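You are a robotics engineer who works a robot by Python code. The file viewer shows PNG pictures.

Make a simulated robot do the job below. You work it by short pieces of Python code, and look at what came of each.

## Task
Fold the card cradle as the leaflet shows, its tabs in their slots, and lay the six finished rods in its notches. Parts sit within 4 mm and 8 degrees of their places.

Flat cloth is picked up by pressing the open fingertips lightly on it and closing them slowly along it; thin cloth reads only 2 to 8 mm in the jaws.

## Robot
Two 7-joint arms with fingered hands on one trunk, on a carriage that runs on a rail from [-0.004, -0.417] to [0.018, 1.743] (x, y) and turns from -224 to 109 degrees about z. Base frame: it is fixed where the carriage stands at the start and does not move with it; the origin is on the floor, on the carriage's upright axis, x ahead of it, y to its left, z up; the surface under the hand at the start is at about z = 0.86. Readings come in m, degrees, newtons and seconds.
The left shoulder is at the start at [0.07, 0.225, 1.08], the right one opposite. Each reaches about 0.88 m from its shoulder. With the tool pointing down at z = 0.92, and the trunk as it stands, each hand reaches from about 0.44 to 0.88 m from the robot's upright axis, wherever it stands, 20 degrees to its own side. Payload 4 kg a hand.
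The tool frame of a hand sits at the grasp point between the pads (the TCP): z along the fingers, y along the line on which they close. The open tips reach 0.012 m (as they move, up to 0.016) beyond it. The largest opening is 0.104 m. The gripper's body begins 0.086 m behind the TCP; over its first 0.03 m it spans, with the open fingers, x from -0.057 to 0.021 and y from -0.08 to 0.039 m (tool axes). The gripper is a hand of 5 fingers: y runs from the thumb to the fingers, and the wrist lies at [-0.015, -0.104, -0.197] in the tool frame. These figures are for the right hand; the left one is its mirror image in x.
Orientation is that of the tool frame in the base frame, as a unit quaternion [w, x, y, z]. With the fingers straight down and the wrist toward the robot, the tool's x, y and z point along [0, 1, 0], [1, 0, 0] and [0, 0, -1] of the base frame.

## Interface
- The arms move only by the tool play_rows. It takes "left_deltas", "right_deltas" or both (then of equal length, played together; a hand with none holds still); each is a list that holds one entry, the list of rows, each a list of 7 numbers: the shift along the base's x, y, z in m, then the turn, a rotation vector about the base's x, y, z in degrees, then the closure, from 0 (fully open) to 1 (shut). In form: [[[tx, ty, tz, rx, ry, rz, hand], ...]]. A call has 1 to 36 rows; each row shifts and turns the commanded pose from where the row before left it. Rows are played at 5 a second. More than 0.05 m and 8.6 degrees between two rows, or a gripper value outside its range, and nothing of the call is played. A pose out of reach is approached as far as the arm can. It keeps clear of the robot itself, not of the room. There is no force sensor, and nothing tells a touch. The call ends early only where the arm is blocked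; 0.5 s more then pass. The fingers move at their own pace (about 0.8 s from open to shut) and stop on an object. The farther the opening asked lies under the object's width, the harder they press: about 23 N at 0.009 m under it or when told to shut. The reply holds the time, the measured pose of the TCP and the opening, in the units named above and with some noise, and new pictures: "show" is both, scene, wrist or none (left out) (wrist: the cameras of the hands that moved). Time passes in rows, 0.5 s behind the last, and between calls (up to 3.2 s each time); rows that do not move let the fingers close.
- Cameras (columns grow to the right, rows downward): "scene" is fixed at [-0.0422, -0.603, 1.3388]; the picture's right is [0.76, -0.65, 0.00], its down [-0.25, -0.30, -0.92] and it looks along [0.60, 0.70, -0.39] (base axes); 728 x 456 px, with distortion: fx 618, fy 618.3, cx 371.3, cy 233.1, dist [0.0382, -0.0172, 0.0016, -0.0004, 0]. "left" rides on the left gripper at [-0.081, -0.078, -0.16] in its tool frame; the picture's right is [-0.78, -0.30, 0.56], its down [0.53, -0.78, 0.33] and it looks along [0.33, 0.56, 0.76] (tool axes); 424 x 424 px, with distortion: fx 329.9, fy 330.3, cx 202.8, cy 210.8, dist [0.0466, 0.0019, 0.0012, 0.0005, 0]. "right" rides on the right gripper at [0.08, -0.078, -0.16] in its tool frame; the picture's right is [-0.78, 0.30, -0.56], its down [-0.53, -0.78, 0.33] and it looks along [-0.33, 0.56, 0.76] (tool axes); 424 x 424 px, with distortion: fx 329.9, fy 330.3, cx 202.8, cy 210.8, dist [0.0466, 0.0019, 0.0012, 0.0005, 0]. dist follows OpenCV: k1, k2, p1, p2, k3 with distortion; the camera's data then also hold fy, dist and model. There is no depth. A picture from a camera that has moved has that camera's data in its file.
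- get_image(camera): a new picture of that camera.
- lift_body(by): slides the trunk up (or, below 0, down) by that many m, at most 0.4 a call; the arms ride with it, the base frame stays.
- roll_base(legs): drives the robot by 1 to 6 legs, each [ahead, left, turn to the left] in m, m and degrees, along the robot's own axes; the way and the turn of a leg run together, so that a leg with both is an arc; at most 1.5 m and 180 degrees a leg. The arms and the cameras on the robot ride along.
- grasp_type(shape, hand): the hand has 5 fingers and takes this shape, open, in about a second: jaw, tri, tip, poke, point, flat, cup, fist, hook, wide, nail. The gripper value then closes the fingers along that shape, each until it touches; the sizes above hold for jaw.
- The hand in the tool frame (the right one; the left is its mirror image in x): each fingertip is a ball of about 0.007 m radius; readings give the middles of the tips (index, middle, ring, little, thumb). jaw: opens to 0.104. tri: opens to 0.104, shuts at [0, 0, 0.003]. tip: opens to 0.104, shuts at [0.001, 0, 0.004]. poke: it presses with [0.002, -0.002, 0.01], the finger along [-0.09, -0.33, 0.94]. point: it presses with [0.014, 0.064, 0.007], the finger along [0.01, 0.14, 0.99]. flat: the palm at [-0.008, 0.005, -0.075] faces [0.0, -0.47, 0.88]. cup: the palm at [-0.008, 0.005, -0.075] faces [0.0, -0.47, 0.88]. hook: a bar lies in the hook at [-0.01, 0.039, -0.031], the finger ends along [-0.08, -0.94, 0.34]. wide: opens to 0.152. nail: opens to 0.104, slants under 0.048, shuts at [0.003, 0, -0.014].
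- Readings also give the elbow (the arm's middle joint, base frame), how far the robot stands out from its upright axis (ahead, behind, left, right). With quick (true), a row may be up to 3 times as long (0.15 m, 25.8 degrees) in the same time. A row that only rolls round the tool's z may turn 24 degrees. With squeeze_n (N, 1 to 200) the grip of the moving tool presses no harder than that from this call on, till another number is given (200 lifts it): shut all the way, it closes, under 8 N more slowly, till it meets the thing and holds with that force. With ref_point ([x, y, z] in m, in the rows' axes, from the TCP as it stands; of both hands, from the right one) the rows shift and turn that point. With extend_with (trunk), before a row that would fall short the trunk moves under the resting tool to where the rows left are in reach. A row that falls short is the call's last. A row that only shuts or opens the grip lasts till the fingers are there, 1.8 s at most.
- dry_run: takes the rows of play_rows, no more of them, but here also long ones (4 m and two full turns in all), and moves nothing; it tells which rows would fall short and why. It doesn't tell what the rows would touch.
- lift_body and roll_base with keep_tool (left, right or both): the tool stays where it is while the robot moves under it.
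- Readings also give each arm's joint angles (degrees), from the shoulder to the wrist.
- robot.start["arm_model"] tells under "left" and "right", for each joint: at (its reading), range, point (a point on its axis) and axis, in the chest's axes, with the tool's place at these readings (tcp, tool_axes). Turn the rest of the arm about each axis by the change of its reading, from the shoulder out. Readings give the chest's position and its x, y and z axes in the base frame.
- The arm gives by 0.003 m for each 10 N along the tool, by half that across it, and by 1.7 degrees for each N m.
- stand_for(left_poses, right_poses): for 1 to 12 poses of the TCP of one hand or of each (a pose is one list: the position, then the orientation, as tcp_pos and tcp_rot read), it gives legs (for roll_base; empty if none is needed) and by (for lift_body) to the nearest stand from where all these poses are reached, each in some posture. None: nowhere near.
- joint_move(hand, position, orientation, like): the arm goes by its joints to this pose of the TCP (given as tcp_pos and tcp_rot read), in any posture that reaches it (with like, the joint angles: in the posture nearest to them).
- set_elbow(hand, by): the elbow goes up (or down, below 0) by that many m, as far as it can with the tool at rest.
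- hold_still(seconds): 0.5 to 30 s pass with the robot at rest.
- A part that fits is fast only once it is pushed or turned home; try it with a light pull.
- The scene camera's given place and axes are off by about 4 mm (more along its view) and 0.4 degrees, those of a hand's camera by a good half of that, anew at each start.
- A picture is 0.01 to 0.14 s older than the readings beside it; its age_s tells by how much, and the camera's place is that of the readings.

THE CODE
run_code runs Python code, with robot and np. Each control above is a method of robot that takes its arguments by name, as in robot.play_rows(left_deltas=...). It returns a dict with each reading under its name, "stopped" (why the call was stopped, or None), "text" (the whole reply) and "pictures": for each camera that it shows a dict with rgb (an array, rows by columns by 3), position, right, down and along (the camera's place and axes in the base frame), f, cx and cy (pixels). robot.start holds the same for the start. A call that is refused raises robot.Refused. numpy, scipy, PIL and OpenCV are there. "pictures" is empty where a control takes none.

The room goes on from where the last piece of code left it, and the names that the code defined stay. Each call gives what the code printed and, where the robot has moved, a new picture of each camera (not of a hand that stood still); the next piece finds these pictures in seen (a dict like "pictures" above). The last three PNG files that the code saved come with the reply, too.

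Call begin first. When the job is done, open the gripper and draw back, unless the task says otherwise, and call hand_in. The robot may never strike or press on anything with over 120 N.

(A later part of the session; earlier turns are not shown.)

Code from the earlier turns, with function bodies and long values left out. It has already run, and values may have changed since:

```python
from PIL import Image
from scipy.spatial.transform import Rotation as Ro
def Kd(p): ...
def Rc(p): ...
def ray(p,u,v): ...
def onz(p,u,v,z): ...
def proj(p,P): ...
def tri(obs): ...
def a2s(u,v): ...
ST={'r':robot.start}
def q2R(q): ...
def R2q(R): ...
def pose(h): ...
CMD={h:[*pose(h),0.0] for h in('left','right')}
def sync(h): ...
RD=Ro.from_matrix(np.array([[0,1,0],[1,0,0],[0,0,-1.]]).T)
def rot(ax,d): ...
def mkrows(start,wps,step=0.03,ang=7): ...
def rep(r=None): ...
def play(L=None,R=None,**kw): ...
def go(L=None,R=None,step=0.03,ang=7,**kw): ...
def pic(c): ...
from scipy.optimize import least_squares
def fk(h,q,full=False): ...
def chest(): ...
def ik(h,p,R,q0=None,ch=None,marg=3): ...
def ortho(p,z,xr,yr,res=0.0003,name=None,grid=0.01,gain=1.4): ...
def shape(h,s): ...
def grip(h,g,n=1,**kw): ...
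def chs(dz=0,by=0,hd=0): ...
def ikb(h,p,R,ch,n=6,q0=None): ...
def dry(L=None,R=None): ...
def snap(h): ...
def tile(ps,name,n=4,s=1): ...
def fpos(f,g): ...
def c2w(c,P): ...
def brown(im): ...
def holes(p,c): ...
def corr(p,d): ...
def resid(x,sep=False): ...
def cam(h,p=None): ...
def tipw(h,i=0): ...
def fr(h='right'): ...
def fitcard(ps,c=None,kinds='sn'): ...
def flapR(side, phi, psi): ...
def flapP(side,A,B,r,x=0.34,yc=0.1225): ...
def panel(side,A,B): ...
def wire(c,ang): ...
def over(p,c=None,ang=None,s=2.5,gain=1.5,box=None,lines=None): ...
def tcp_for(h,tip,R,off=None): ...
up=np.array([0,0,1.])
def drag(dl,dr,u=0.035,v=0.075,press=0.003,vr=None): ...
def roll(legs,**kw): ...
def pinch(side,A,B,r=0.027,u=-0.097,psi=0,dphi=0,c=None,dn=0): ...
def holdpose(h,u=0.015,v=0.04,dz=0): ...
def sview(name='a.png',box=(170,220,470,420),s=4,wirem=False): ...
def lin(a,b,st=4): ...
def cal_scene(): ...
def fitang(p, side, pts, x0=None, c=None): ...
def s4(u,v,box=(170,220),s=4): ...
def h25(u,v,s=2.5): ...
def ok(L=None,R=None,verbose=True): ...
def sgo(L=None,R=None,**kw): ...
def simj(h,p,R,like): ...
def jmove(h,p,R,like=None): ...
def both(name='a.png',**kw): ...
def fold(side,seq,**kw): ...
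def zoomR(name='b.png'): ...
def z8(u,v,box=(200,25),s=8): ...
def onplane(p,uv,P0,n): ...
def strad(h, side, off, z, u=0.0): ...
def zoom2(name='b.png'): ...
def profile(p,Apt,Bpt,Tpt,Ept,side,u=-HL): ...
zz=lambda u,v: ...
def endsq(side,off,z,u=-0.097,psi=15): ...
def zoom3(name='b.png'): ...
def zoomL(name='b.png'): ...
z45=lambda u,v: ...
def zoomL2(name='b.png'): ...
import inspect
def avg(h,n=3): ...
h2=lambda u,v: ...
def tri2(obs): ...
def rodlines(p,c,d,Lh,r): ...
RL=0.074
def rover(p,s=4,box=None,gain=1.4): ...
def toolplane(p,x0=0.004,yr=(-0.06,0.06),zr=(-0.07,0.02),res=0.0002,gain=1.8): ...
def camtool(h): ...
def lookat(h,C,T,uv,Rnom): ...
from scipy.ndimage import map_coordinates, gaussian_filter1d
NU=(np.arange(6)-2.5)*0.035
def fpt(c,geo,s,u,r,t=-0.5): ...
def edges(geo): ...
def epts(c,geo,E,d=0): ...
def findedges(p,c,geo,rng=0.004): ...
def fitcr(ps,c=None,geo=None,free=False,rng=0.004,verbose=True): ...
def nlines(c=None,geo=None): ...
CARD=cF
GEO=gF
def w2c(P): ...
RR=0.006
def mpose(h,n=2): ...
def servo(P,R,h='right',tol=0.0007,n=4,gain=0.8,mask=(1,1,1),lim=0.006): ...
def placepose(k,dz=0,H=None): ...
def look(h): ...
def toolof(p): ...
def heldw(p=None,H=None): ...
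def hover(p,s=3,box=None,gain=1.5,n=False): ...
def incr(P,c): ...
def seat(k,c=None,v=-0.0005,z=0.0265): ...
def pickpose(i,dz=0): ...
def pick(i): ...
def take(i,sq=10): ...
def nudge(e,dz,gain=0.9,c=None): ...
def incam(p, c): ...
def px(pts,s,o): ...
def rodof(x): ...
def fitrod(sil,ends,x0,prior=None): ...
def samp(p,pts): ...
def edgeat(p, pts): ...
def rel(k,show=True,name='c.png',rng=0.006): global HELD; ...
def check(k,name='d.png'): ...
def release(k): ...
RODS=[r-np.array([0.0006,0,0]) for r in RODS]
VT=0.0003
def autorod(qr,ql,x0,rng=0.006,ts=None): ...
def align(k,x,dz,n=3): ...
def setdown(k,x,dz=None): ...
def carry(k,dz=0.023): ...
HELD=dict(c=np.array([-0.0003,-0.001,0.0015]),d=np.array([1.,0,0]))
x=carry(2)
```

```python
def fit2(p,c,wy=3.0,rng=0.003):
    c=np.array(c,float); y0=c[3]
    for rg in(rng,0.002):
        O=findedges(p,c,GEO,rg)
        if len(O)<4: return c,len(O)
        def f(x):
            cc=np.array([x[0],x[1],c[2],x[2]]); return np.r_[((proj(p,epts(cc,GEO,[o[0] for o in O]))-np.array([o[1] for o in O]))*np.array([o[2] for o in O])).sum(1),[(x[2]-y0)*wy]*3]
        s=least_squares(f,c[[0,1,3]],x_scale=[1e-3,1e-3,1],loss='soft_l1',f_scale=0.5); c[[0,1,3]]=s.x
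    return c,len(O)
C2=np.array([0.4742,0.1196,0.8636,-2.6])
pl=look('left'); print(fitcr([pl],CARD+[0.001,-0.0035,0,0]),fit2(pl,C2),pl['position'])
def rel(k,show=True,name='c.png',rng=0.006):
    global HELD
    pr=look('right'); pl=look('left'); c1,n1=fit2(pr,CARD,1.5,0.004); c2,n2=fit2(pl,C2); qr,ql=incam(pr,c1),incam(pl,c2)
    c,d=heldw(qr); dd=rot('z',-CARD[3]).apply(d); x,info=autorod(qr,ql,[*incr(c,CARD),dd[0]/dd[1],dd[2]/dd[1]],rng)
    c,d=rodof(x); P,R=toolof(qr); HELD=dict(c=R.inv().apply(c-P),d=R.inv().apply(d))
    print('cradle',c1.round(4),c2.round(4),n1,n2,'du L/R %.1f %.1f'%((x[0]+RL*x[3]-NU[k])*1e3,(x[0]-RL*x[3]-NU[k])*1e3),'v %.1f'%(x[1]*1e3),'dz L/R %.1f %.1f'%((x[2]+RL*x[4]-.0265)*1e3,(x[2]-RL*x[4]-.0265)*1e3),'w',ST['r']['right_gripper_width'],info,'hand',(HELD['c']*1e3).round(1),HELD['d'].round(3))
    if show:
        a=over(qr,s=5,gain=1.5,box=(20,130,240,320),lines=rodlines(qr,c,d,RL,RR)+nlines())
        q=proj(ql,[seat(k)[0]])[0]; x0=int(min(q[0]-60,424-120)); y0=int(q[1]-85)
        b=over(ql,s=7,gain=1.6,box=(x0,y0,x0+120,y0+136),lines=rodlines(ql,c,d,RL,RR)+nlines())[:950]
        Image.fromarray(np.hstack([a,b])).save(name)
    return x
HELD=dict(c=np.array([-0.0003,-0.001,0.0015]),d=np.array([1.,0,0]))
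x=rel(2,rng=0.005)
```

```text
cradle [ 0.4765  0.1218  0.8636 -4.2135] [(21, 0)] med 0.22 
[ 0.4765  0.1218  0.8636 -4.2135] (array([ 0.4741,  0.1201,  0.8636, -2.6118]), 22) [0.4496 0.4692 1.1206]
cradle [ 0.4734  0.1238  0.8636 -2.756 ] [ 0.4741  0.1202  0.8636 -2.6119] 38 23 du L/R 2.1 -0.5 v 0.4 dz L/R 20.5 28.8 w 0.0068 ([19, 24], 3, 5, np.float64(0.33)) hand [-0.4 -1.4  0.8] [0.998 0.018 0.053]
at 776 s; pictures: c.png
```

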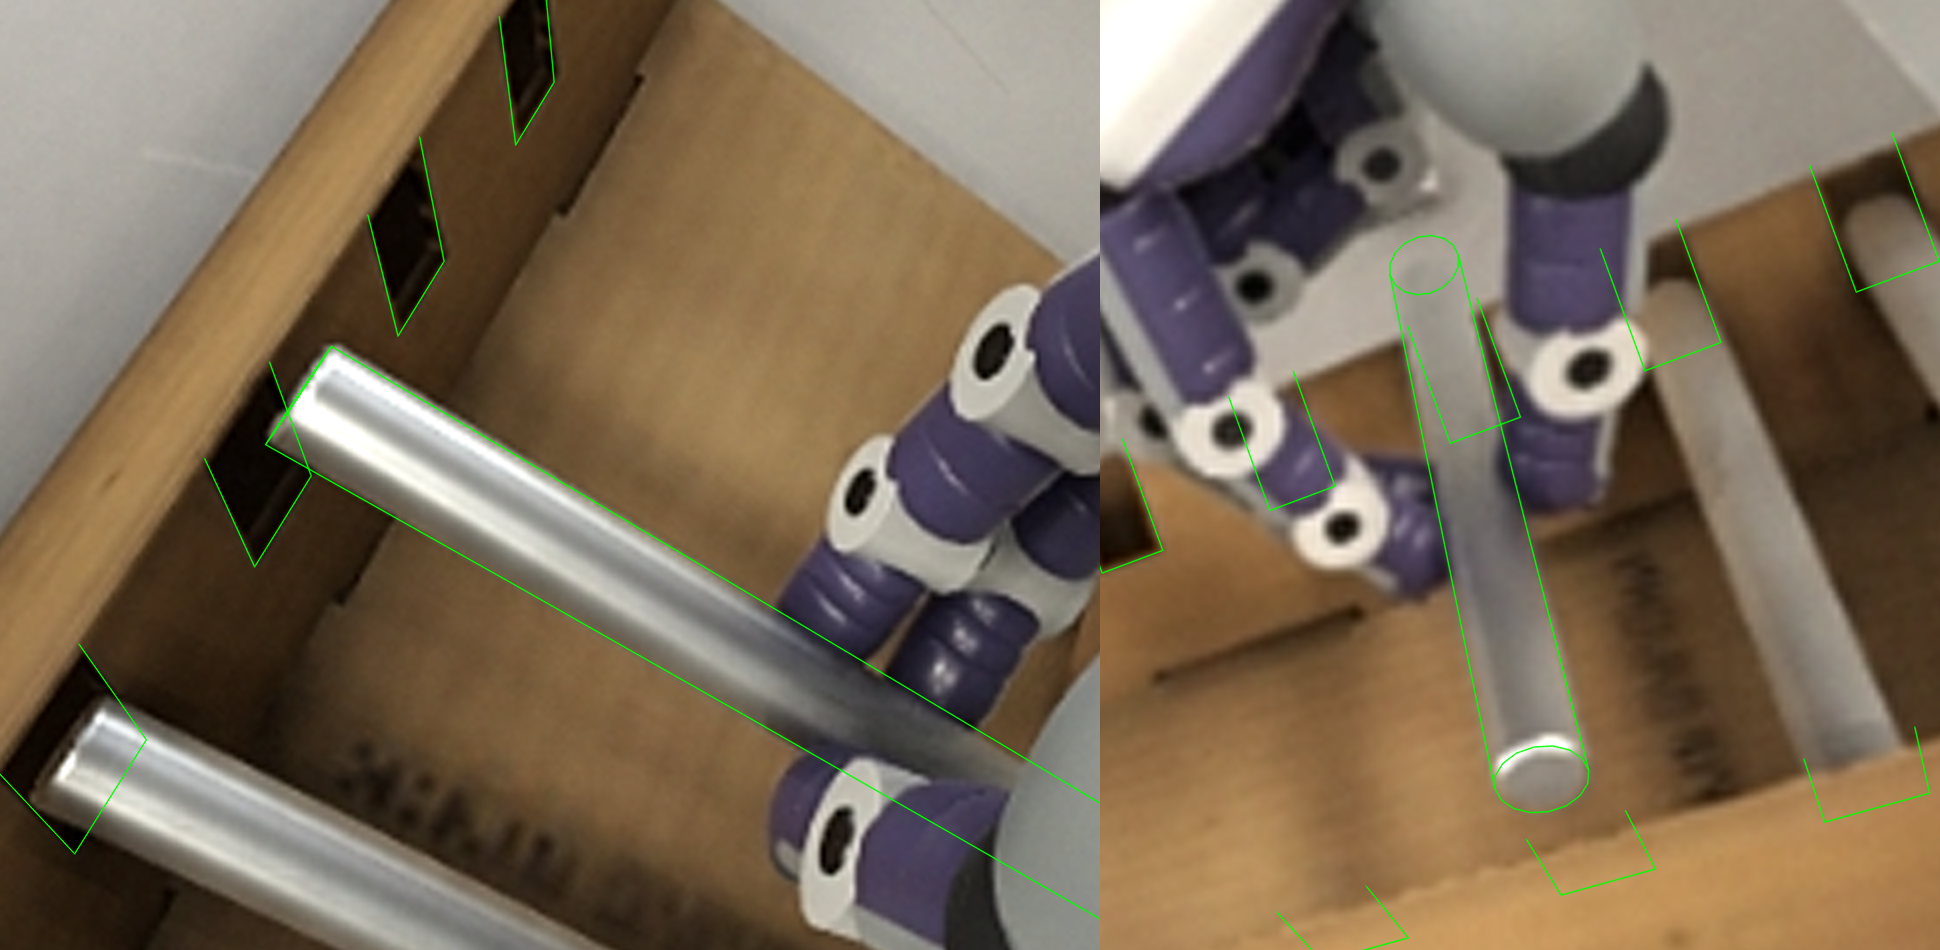

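```python
src=inspect.getsource(autorod).replace("r+=[(R.inv().apply(d)[2]-HELD['d'][2])*74*(0.3 if high else 1.0)]*(1 if high else 6)","r+=[(R.inv().apply(d)[2]-PITCH)*74*1.5]*10")
exec(src); PITCH=0.012
HELD=dict(c=np.array([-0.0003,-0.001,0.0015]),d=np.array([1.,0,0.012]))
x=rel(2,show=False,rng=0.005)
align(2,x,0.013,n=2); x=rel(2,rng=0.004,name='b.png')
```

```text
cradle [ 0.4734  0.1238  0.8636 -2.733 ] [ 0.4741  0.1201  0.8636 -2.6116] 38 22 du L/R 1.9 0.8 v 0.6 dz L/R 21.3 23.5 w 0.0068 ([21, 25], 3, 5, np.float64(0.31)) hand [-0.2 -0.8  3. ] [1.    0.008 0.012]
cradle [ 0.4718  0.1224  0.8636 -2.6728] [ 0.4741  0.1202  0.8636 -2.6127] 35 21 du L/R -1.6 -1.2 v 0.1 dz L/R 15.0 14.4 w 0.0068 ([24, 33], 3, 0, np.float64(0.31)) hand [-0.4 -1.7  0.4] [1.    0.006 0.012]
at 777 s; pictures: scene, right, b.png
```

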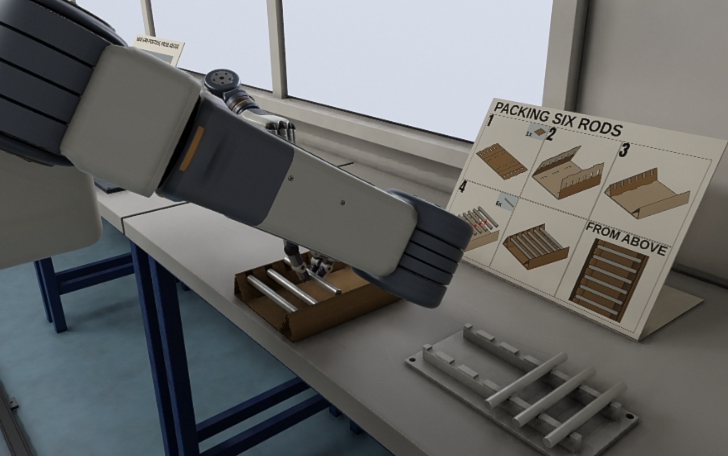

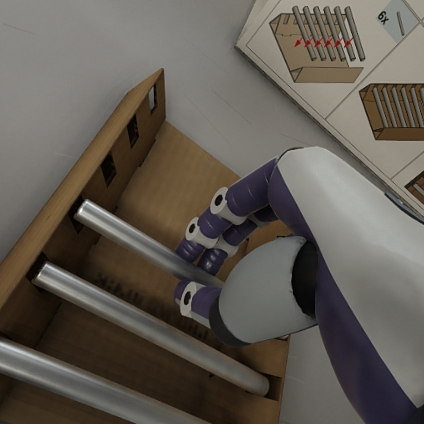

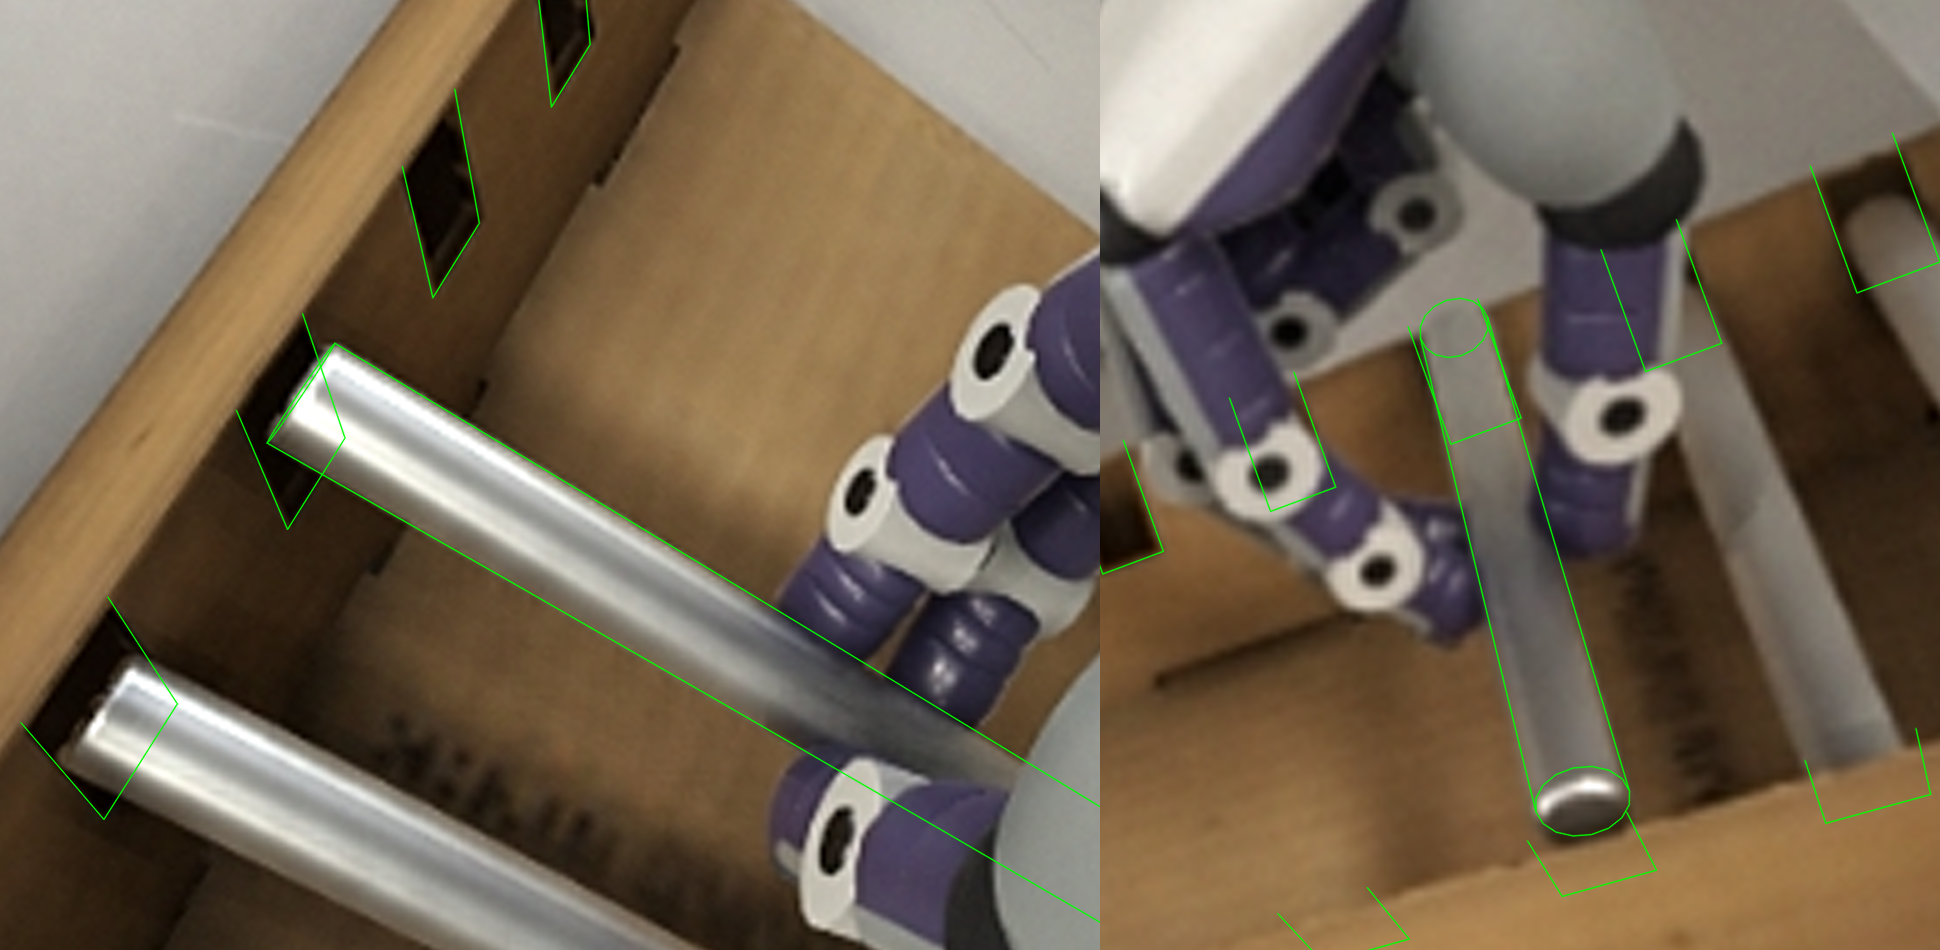

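```python
x2=x.copy(); x2[0]=NU[2]+0.75*(x[0]-NU[2]); x2[2]-=0.001
align(2,x2,0.006,n=1); x=rel(2,rng=0.004,name='b.png')
```

```text
cradle [ 0.4732  0.1221  0.8636 -2.6722] [ 0.4742  0.1201  0.8636 -2.6153] 34 25 du L/R -1.3 -1.7 v -0.2 dz L/R 5.1 5.7 w 0.0056 ([24, 32], 3, 0, np.float64(0.29)) hand [-0.8 -2.2  1.9] [1.    0.004 0.012]
at 778 s; pictures: scene, right, b.png
```

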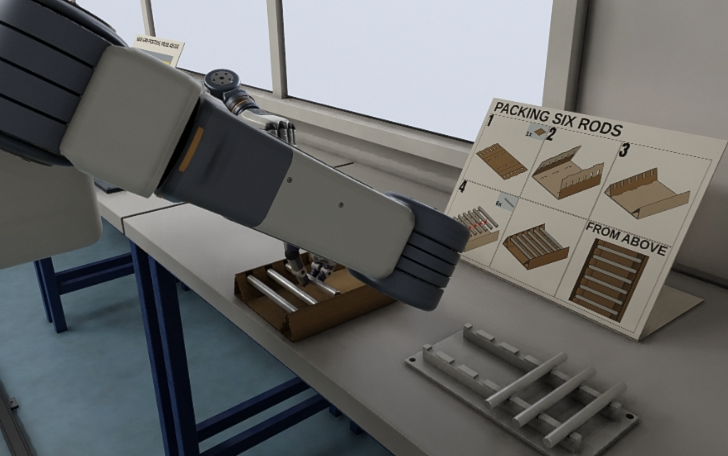

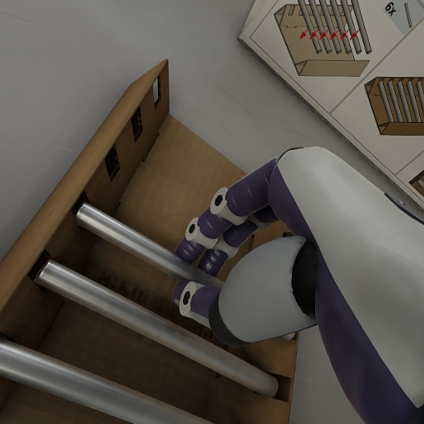

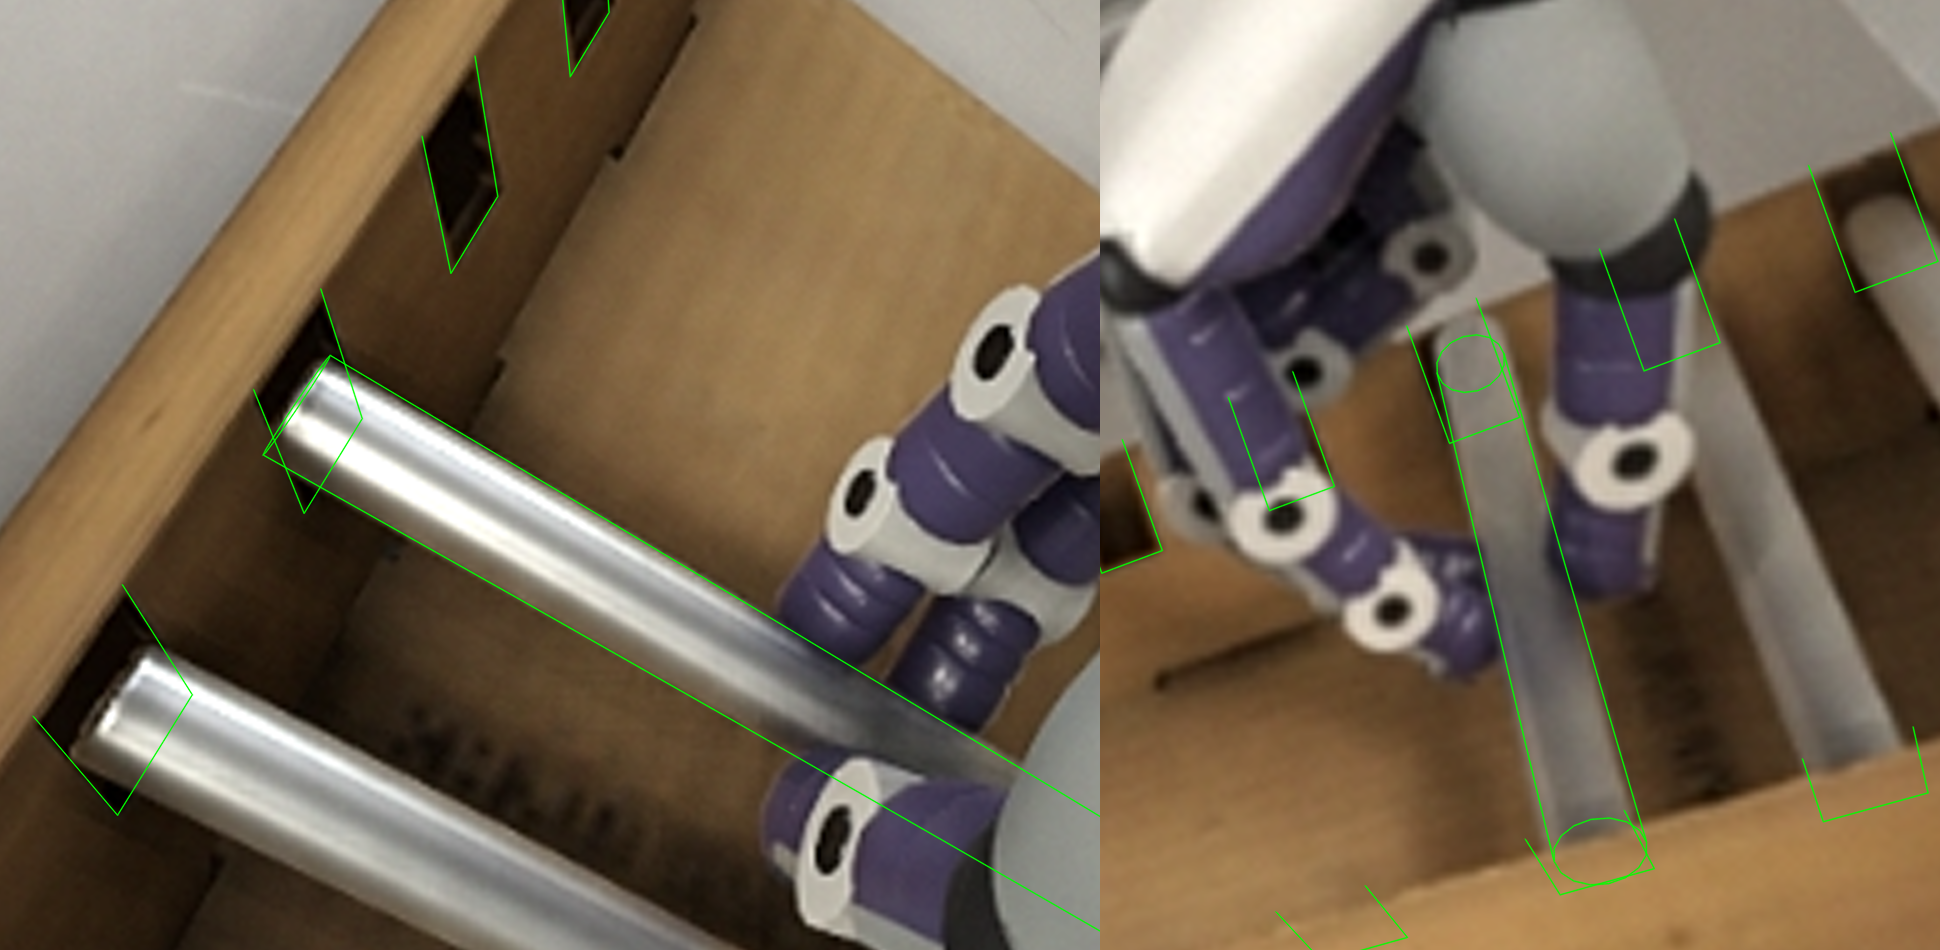

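```python
def tweak(duL,duR,dv=0,dz=0,n=2):
    p,Rr,_=CMD['right']; D=rot('z',np.degrees((duR-duL)/(2*RL)))
    go(R=[(p+rot('z',CARD[3]).apply([(duL+duR)/2,dv,dz]),D*Rr,None,n),(None,None,None,1)])
def zoomk(k,name='b.png'):
    pr=look('right'); pl=look('left'); c1,n1=fit2(pr,CARD,1.5,0.004); c2,n2=fit2(pl,C2); qr,ql=incam(pr,c1),incam(pl,c2)
    a=over(qr,s=5,gain=1.5,box=(20,130,240,320),lines=rodlines(qr,*seat(k),RL,RR))
    q=proj(ql,[seat(k)[0]])[0]; x0=int(min(q[0]-50,424-100)); y0=int(q[1]-65)
    b=over(ql,s=8.6,gain=1.8,box=(x0,y0,x0+100,y0+112),lines=[l for l in nlines()[:6]]+rodlines(ql,*seat(k),RL,RR)[2:3])[:950]
    Image.fromarray(np.hstack([a,b])).save(name); print(c1,c2,ST['r']['right_gripper_width'])
tweak(0.0004,0.0026); zoomk(2)
```

```text
[ 0.4722  0.1218  0.8636 -2.6823] [ 0.4741  0.1201  0.8636 -2.6148] 0.0055
at 778 s; pictures: scene, b.png
```

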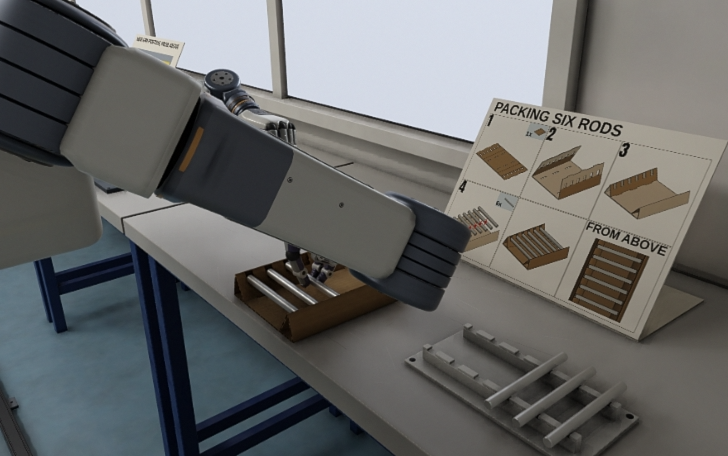

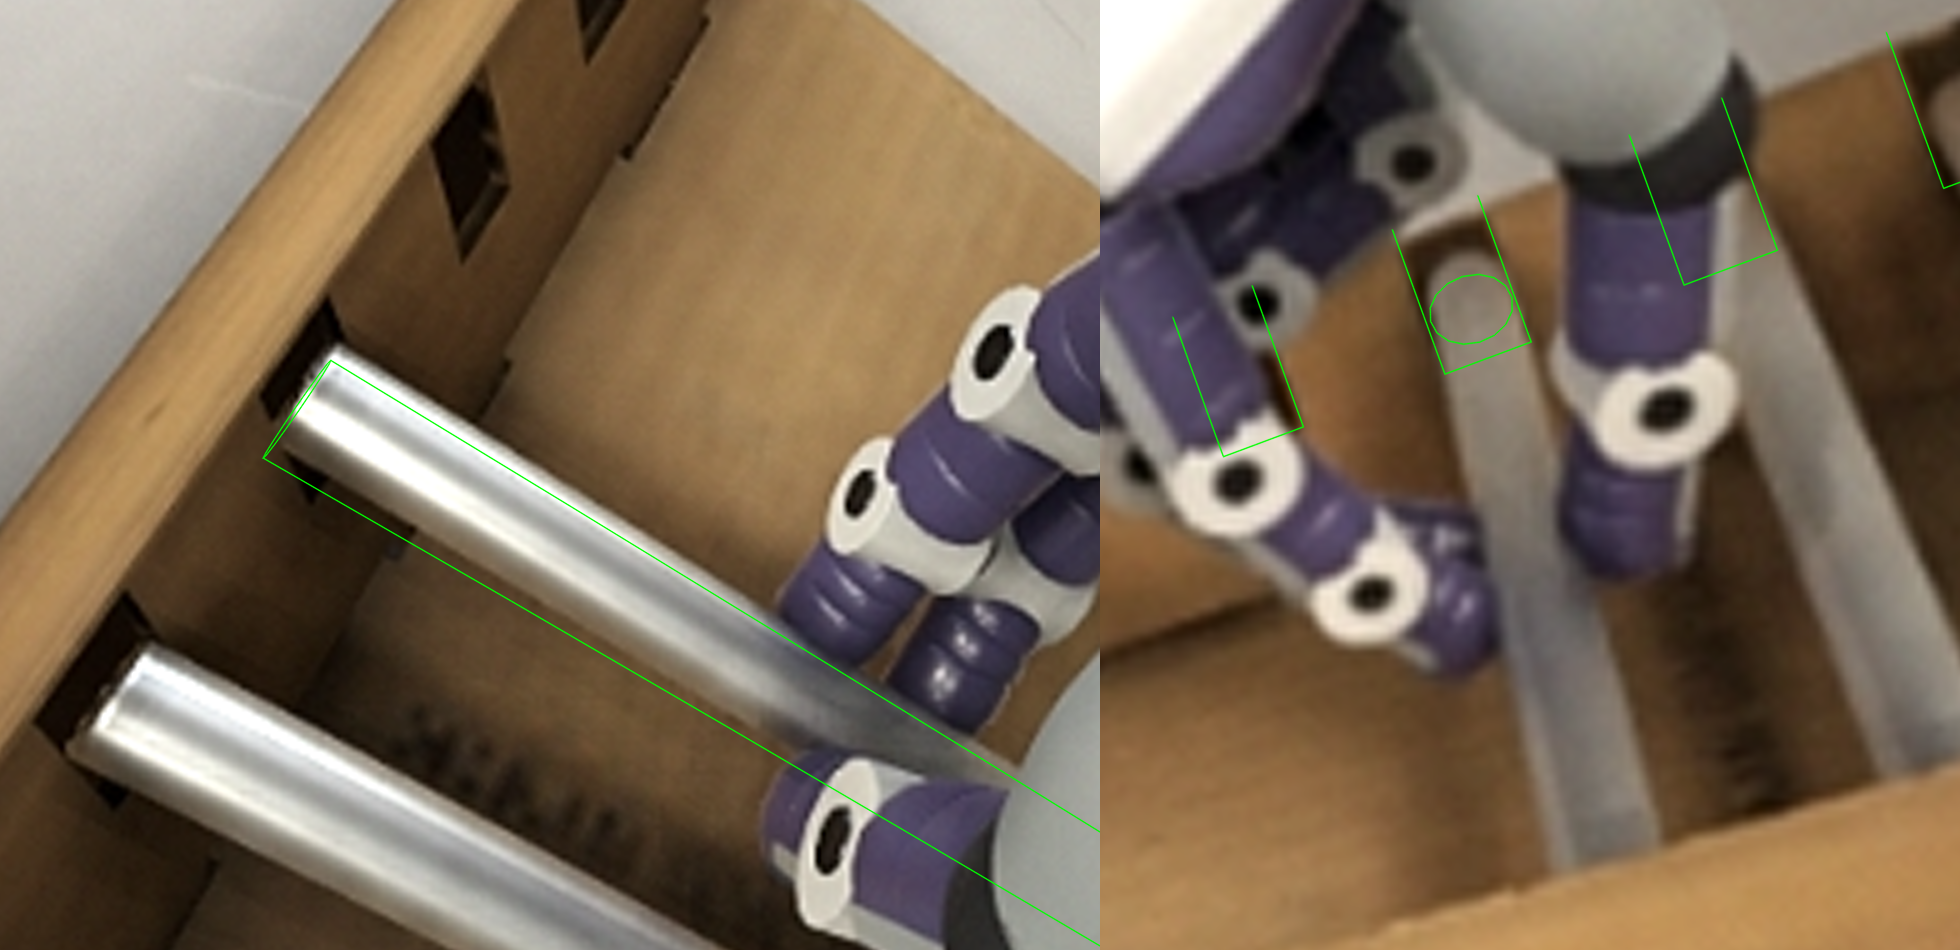

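```python
tweak(0,0,0,-0.004,n=3); zoomk(2); release(2); p=pick(3)
```

```text
[ 0.4727  0.1228  0.8636 -2.7149] [ 0.4741  0.1202  0.8636 -2.6131] 0.0055
cradle [ 0.4725  0.1228  0.8636 -2.6954] [(13, 30)] med 0.2 
cradle [ 0.4749  0.1203  0.8636 -3.1791] [(36, 0)] med 0.24 
servo 0 [-0.2 -0.1 -0.2] [-0.1  0.1  0. ] cmd off [0. 2. 0.]
[0.2224, -0.4224, 1.2012]
at 790 s; pictures: scene, right, b.png, d.png, a.png
```

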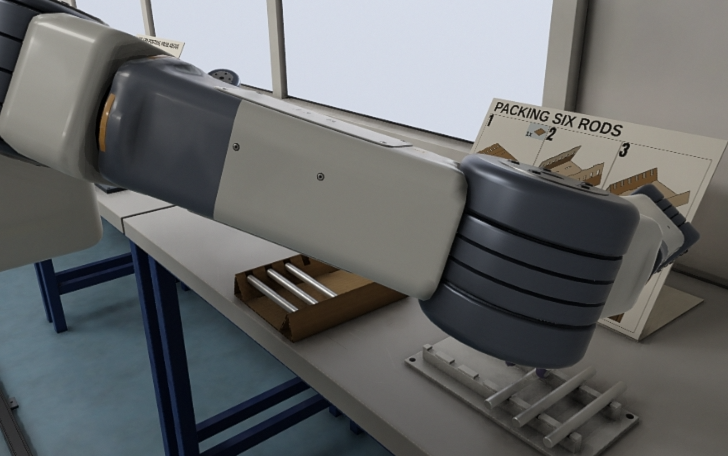

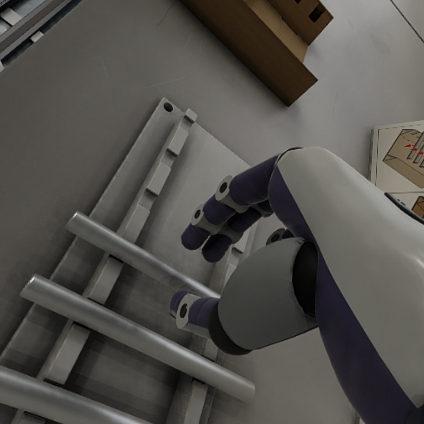

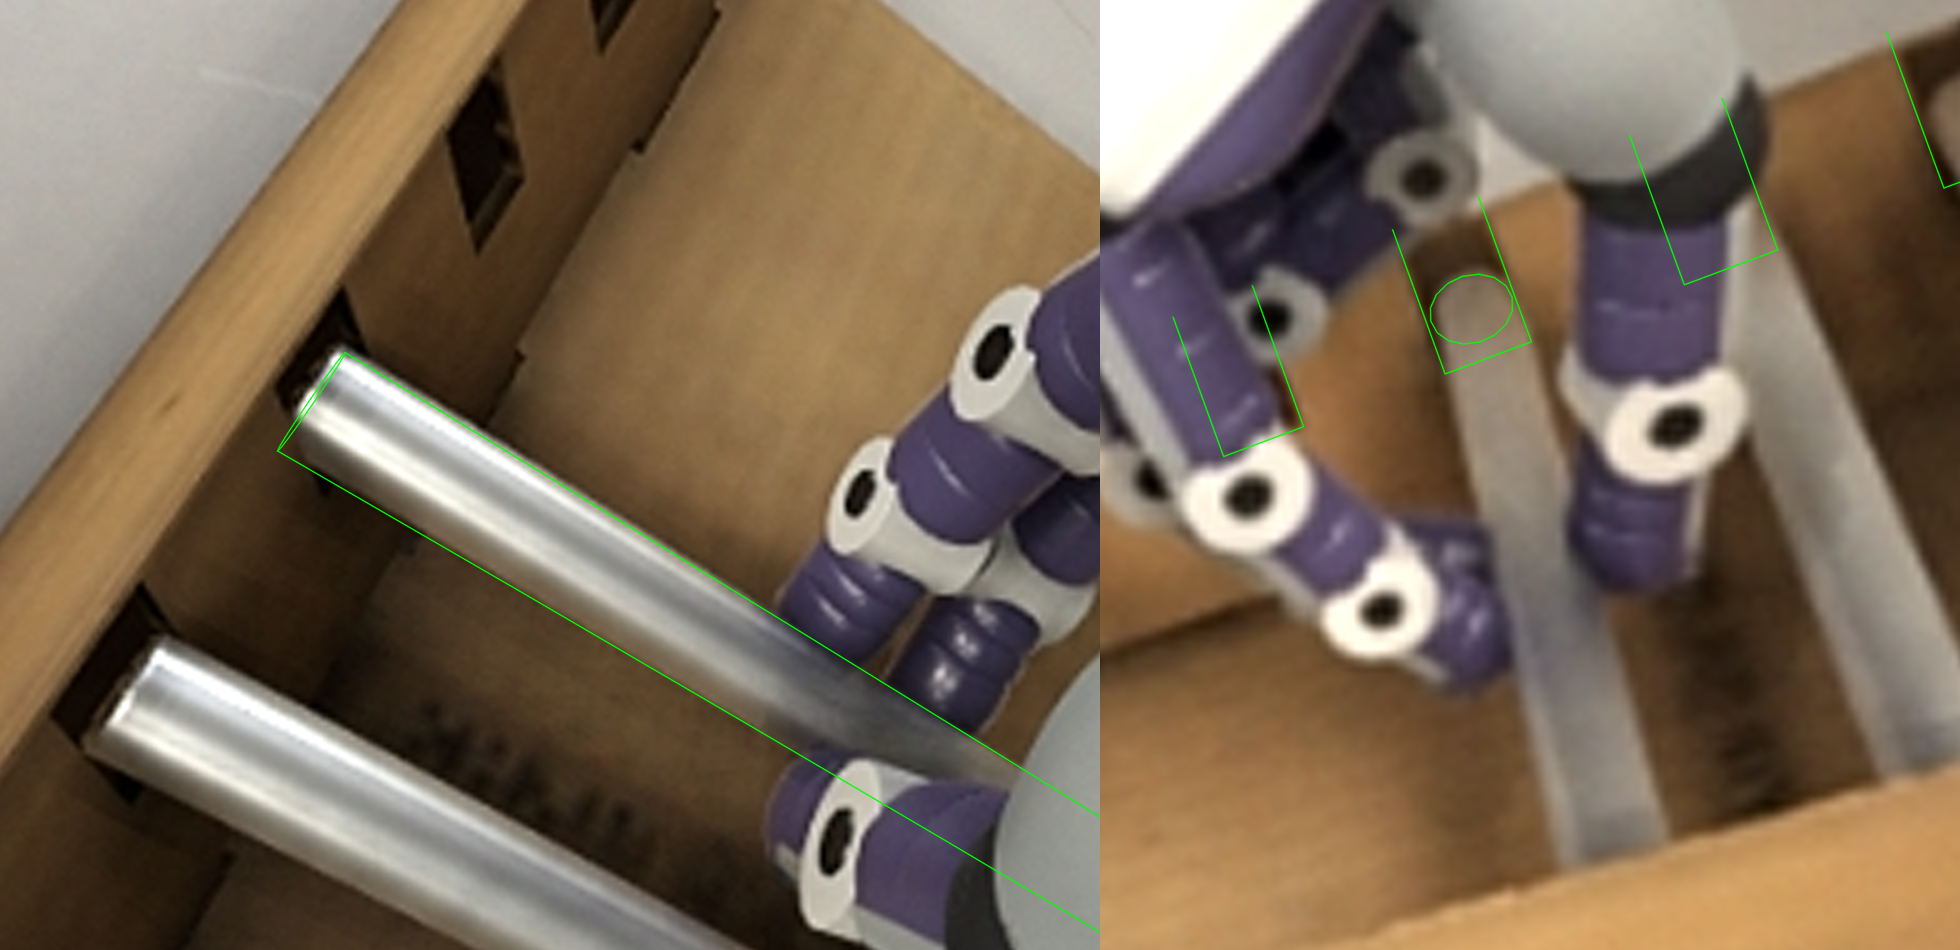

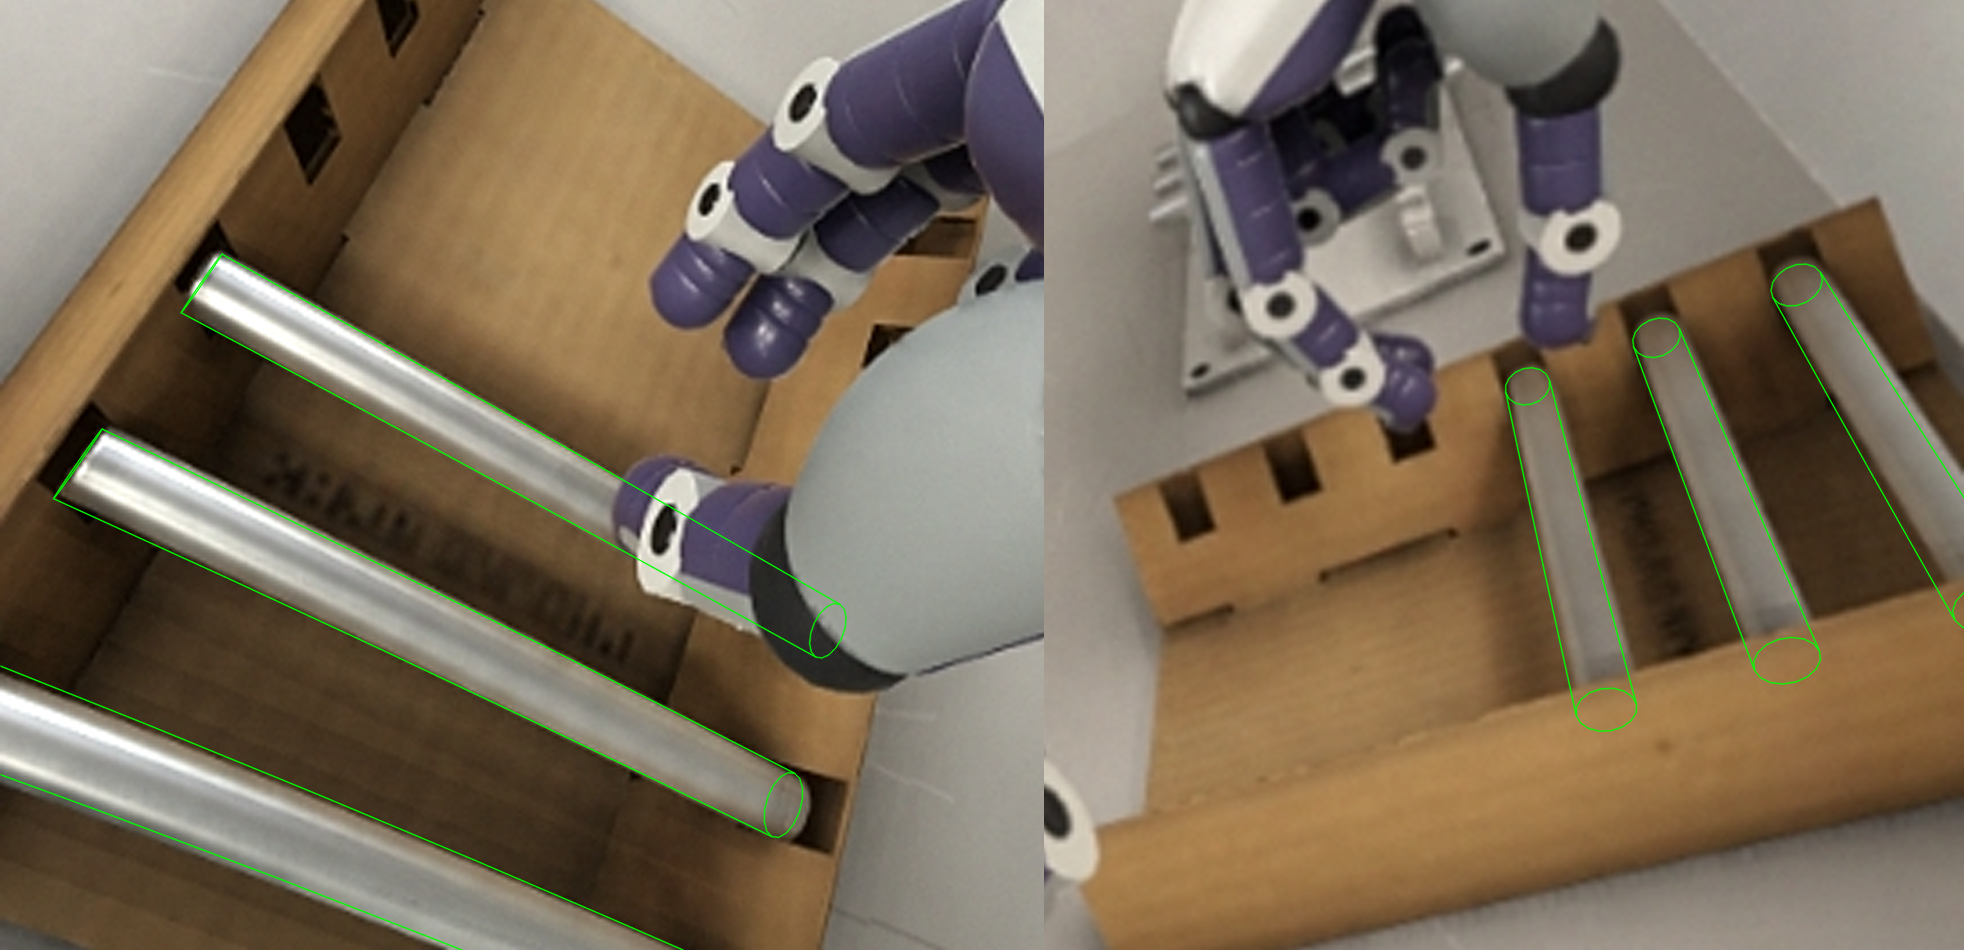

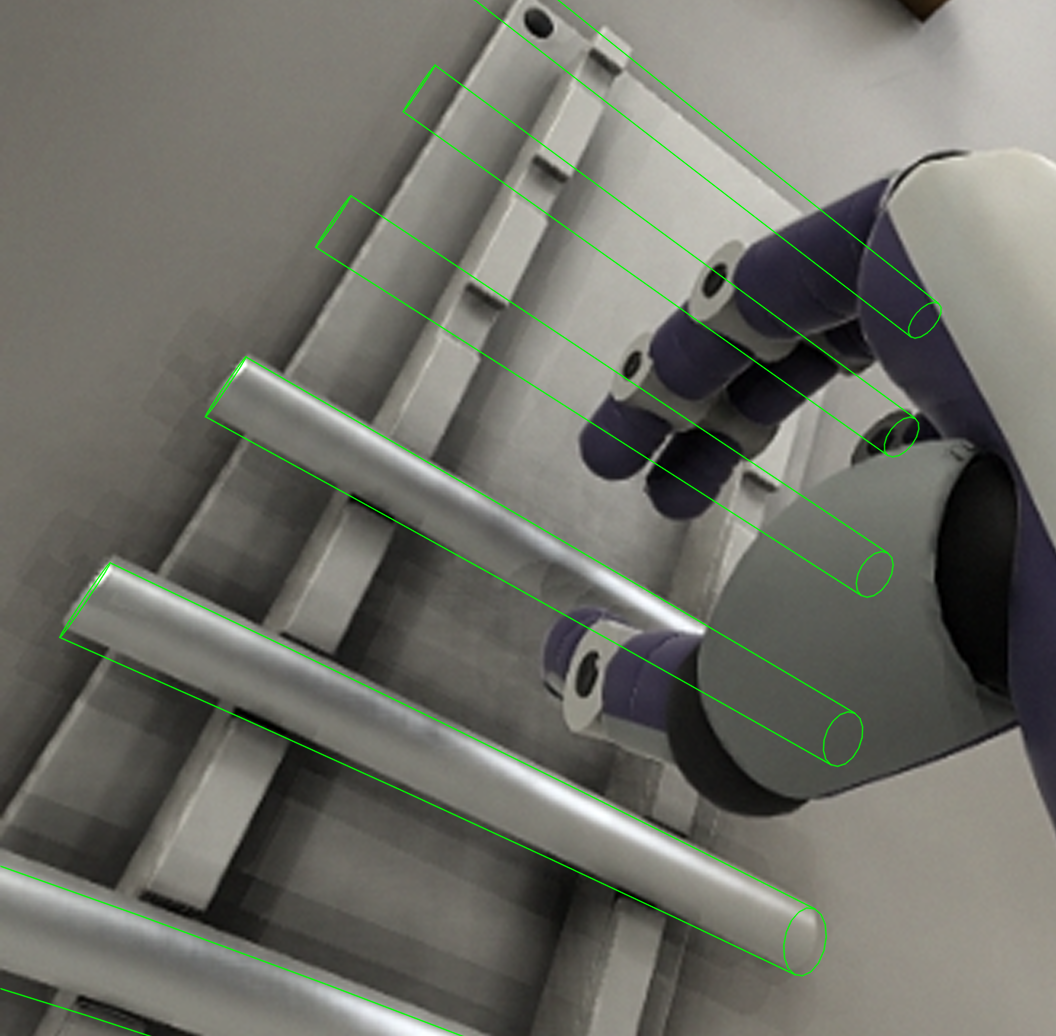

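```python
def fresh():
    global HELD,PITCH
    PITCH=0.008; HELD=dict(c=np.array([-0.0003,-0.0012,0.0015]),d=np.array([1.,0,0.008]))
fresh(); p=take(3); x=carry(3)
```

```text
servo 1 [ 0.4 -0.9 -0.2] [-0.2 -0.1  0. ] cmd off [-0.5  3.1 -0.2]
w 0.0056 [[0.0072, 0.01, 0.0043], [-0.0075, 0.0092, 0.0039], [-0.0255, -0.0063, -0.0642], [-0.0359, -0.0065, -0.0689], [0.0003, -0.0118, 0.0033]]
w 0.0056 [[0.0072, 0.01, 0.0043], [-0.0075, 0.0092, 0.0039], [-0.0257, -0.005, -0.0652], [-0.0371, -0.005, -0.0711], [0.0003, -0.0118, 0.0033]]
cradle [ 0.474   0.1241  0.8636 -2.7674] [ 0.474   0.1205  0.8636 -2.6139] 33 23 du L/R 5.9 -0.2 v 0.7 dz L/R 23.0 22.8 w 0.0049 ([18, 18], 3, 3, np.float64(0.26)) hand [-0.5  1.1  2.6] [0.999 0.039 0.008]
at 803 s; pictures: scene, right, b.png, c.png
```

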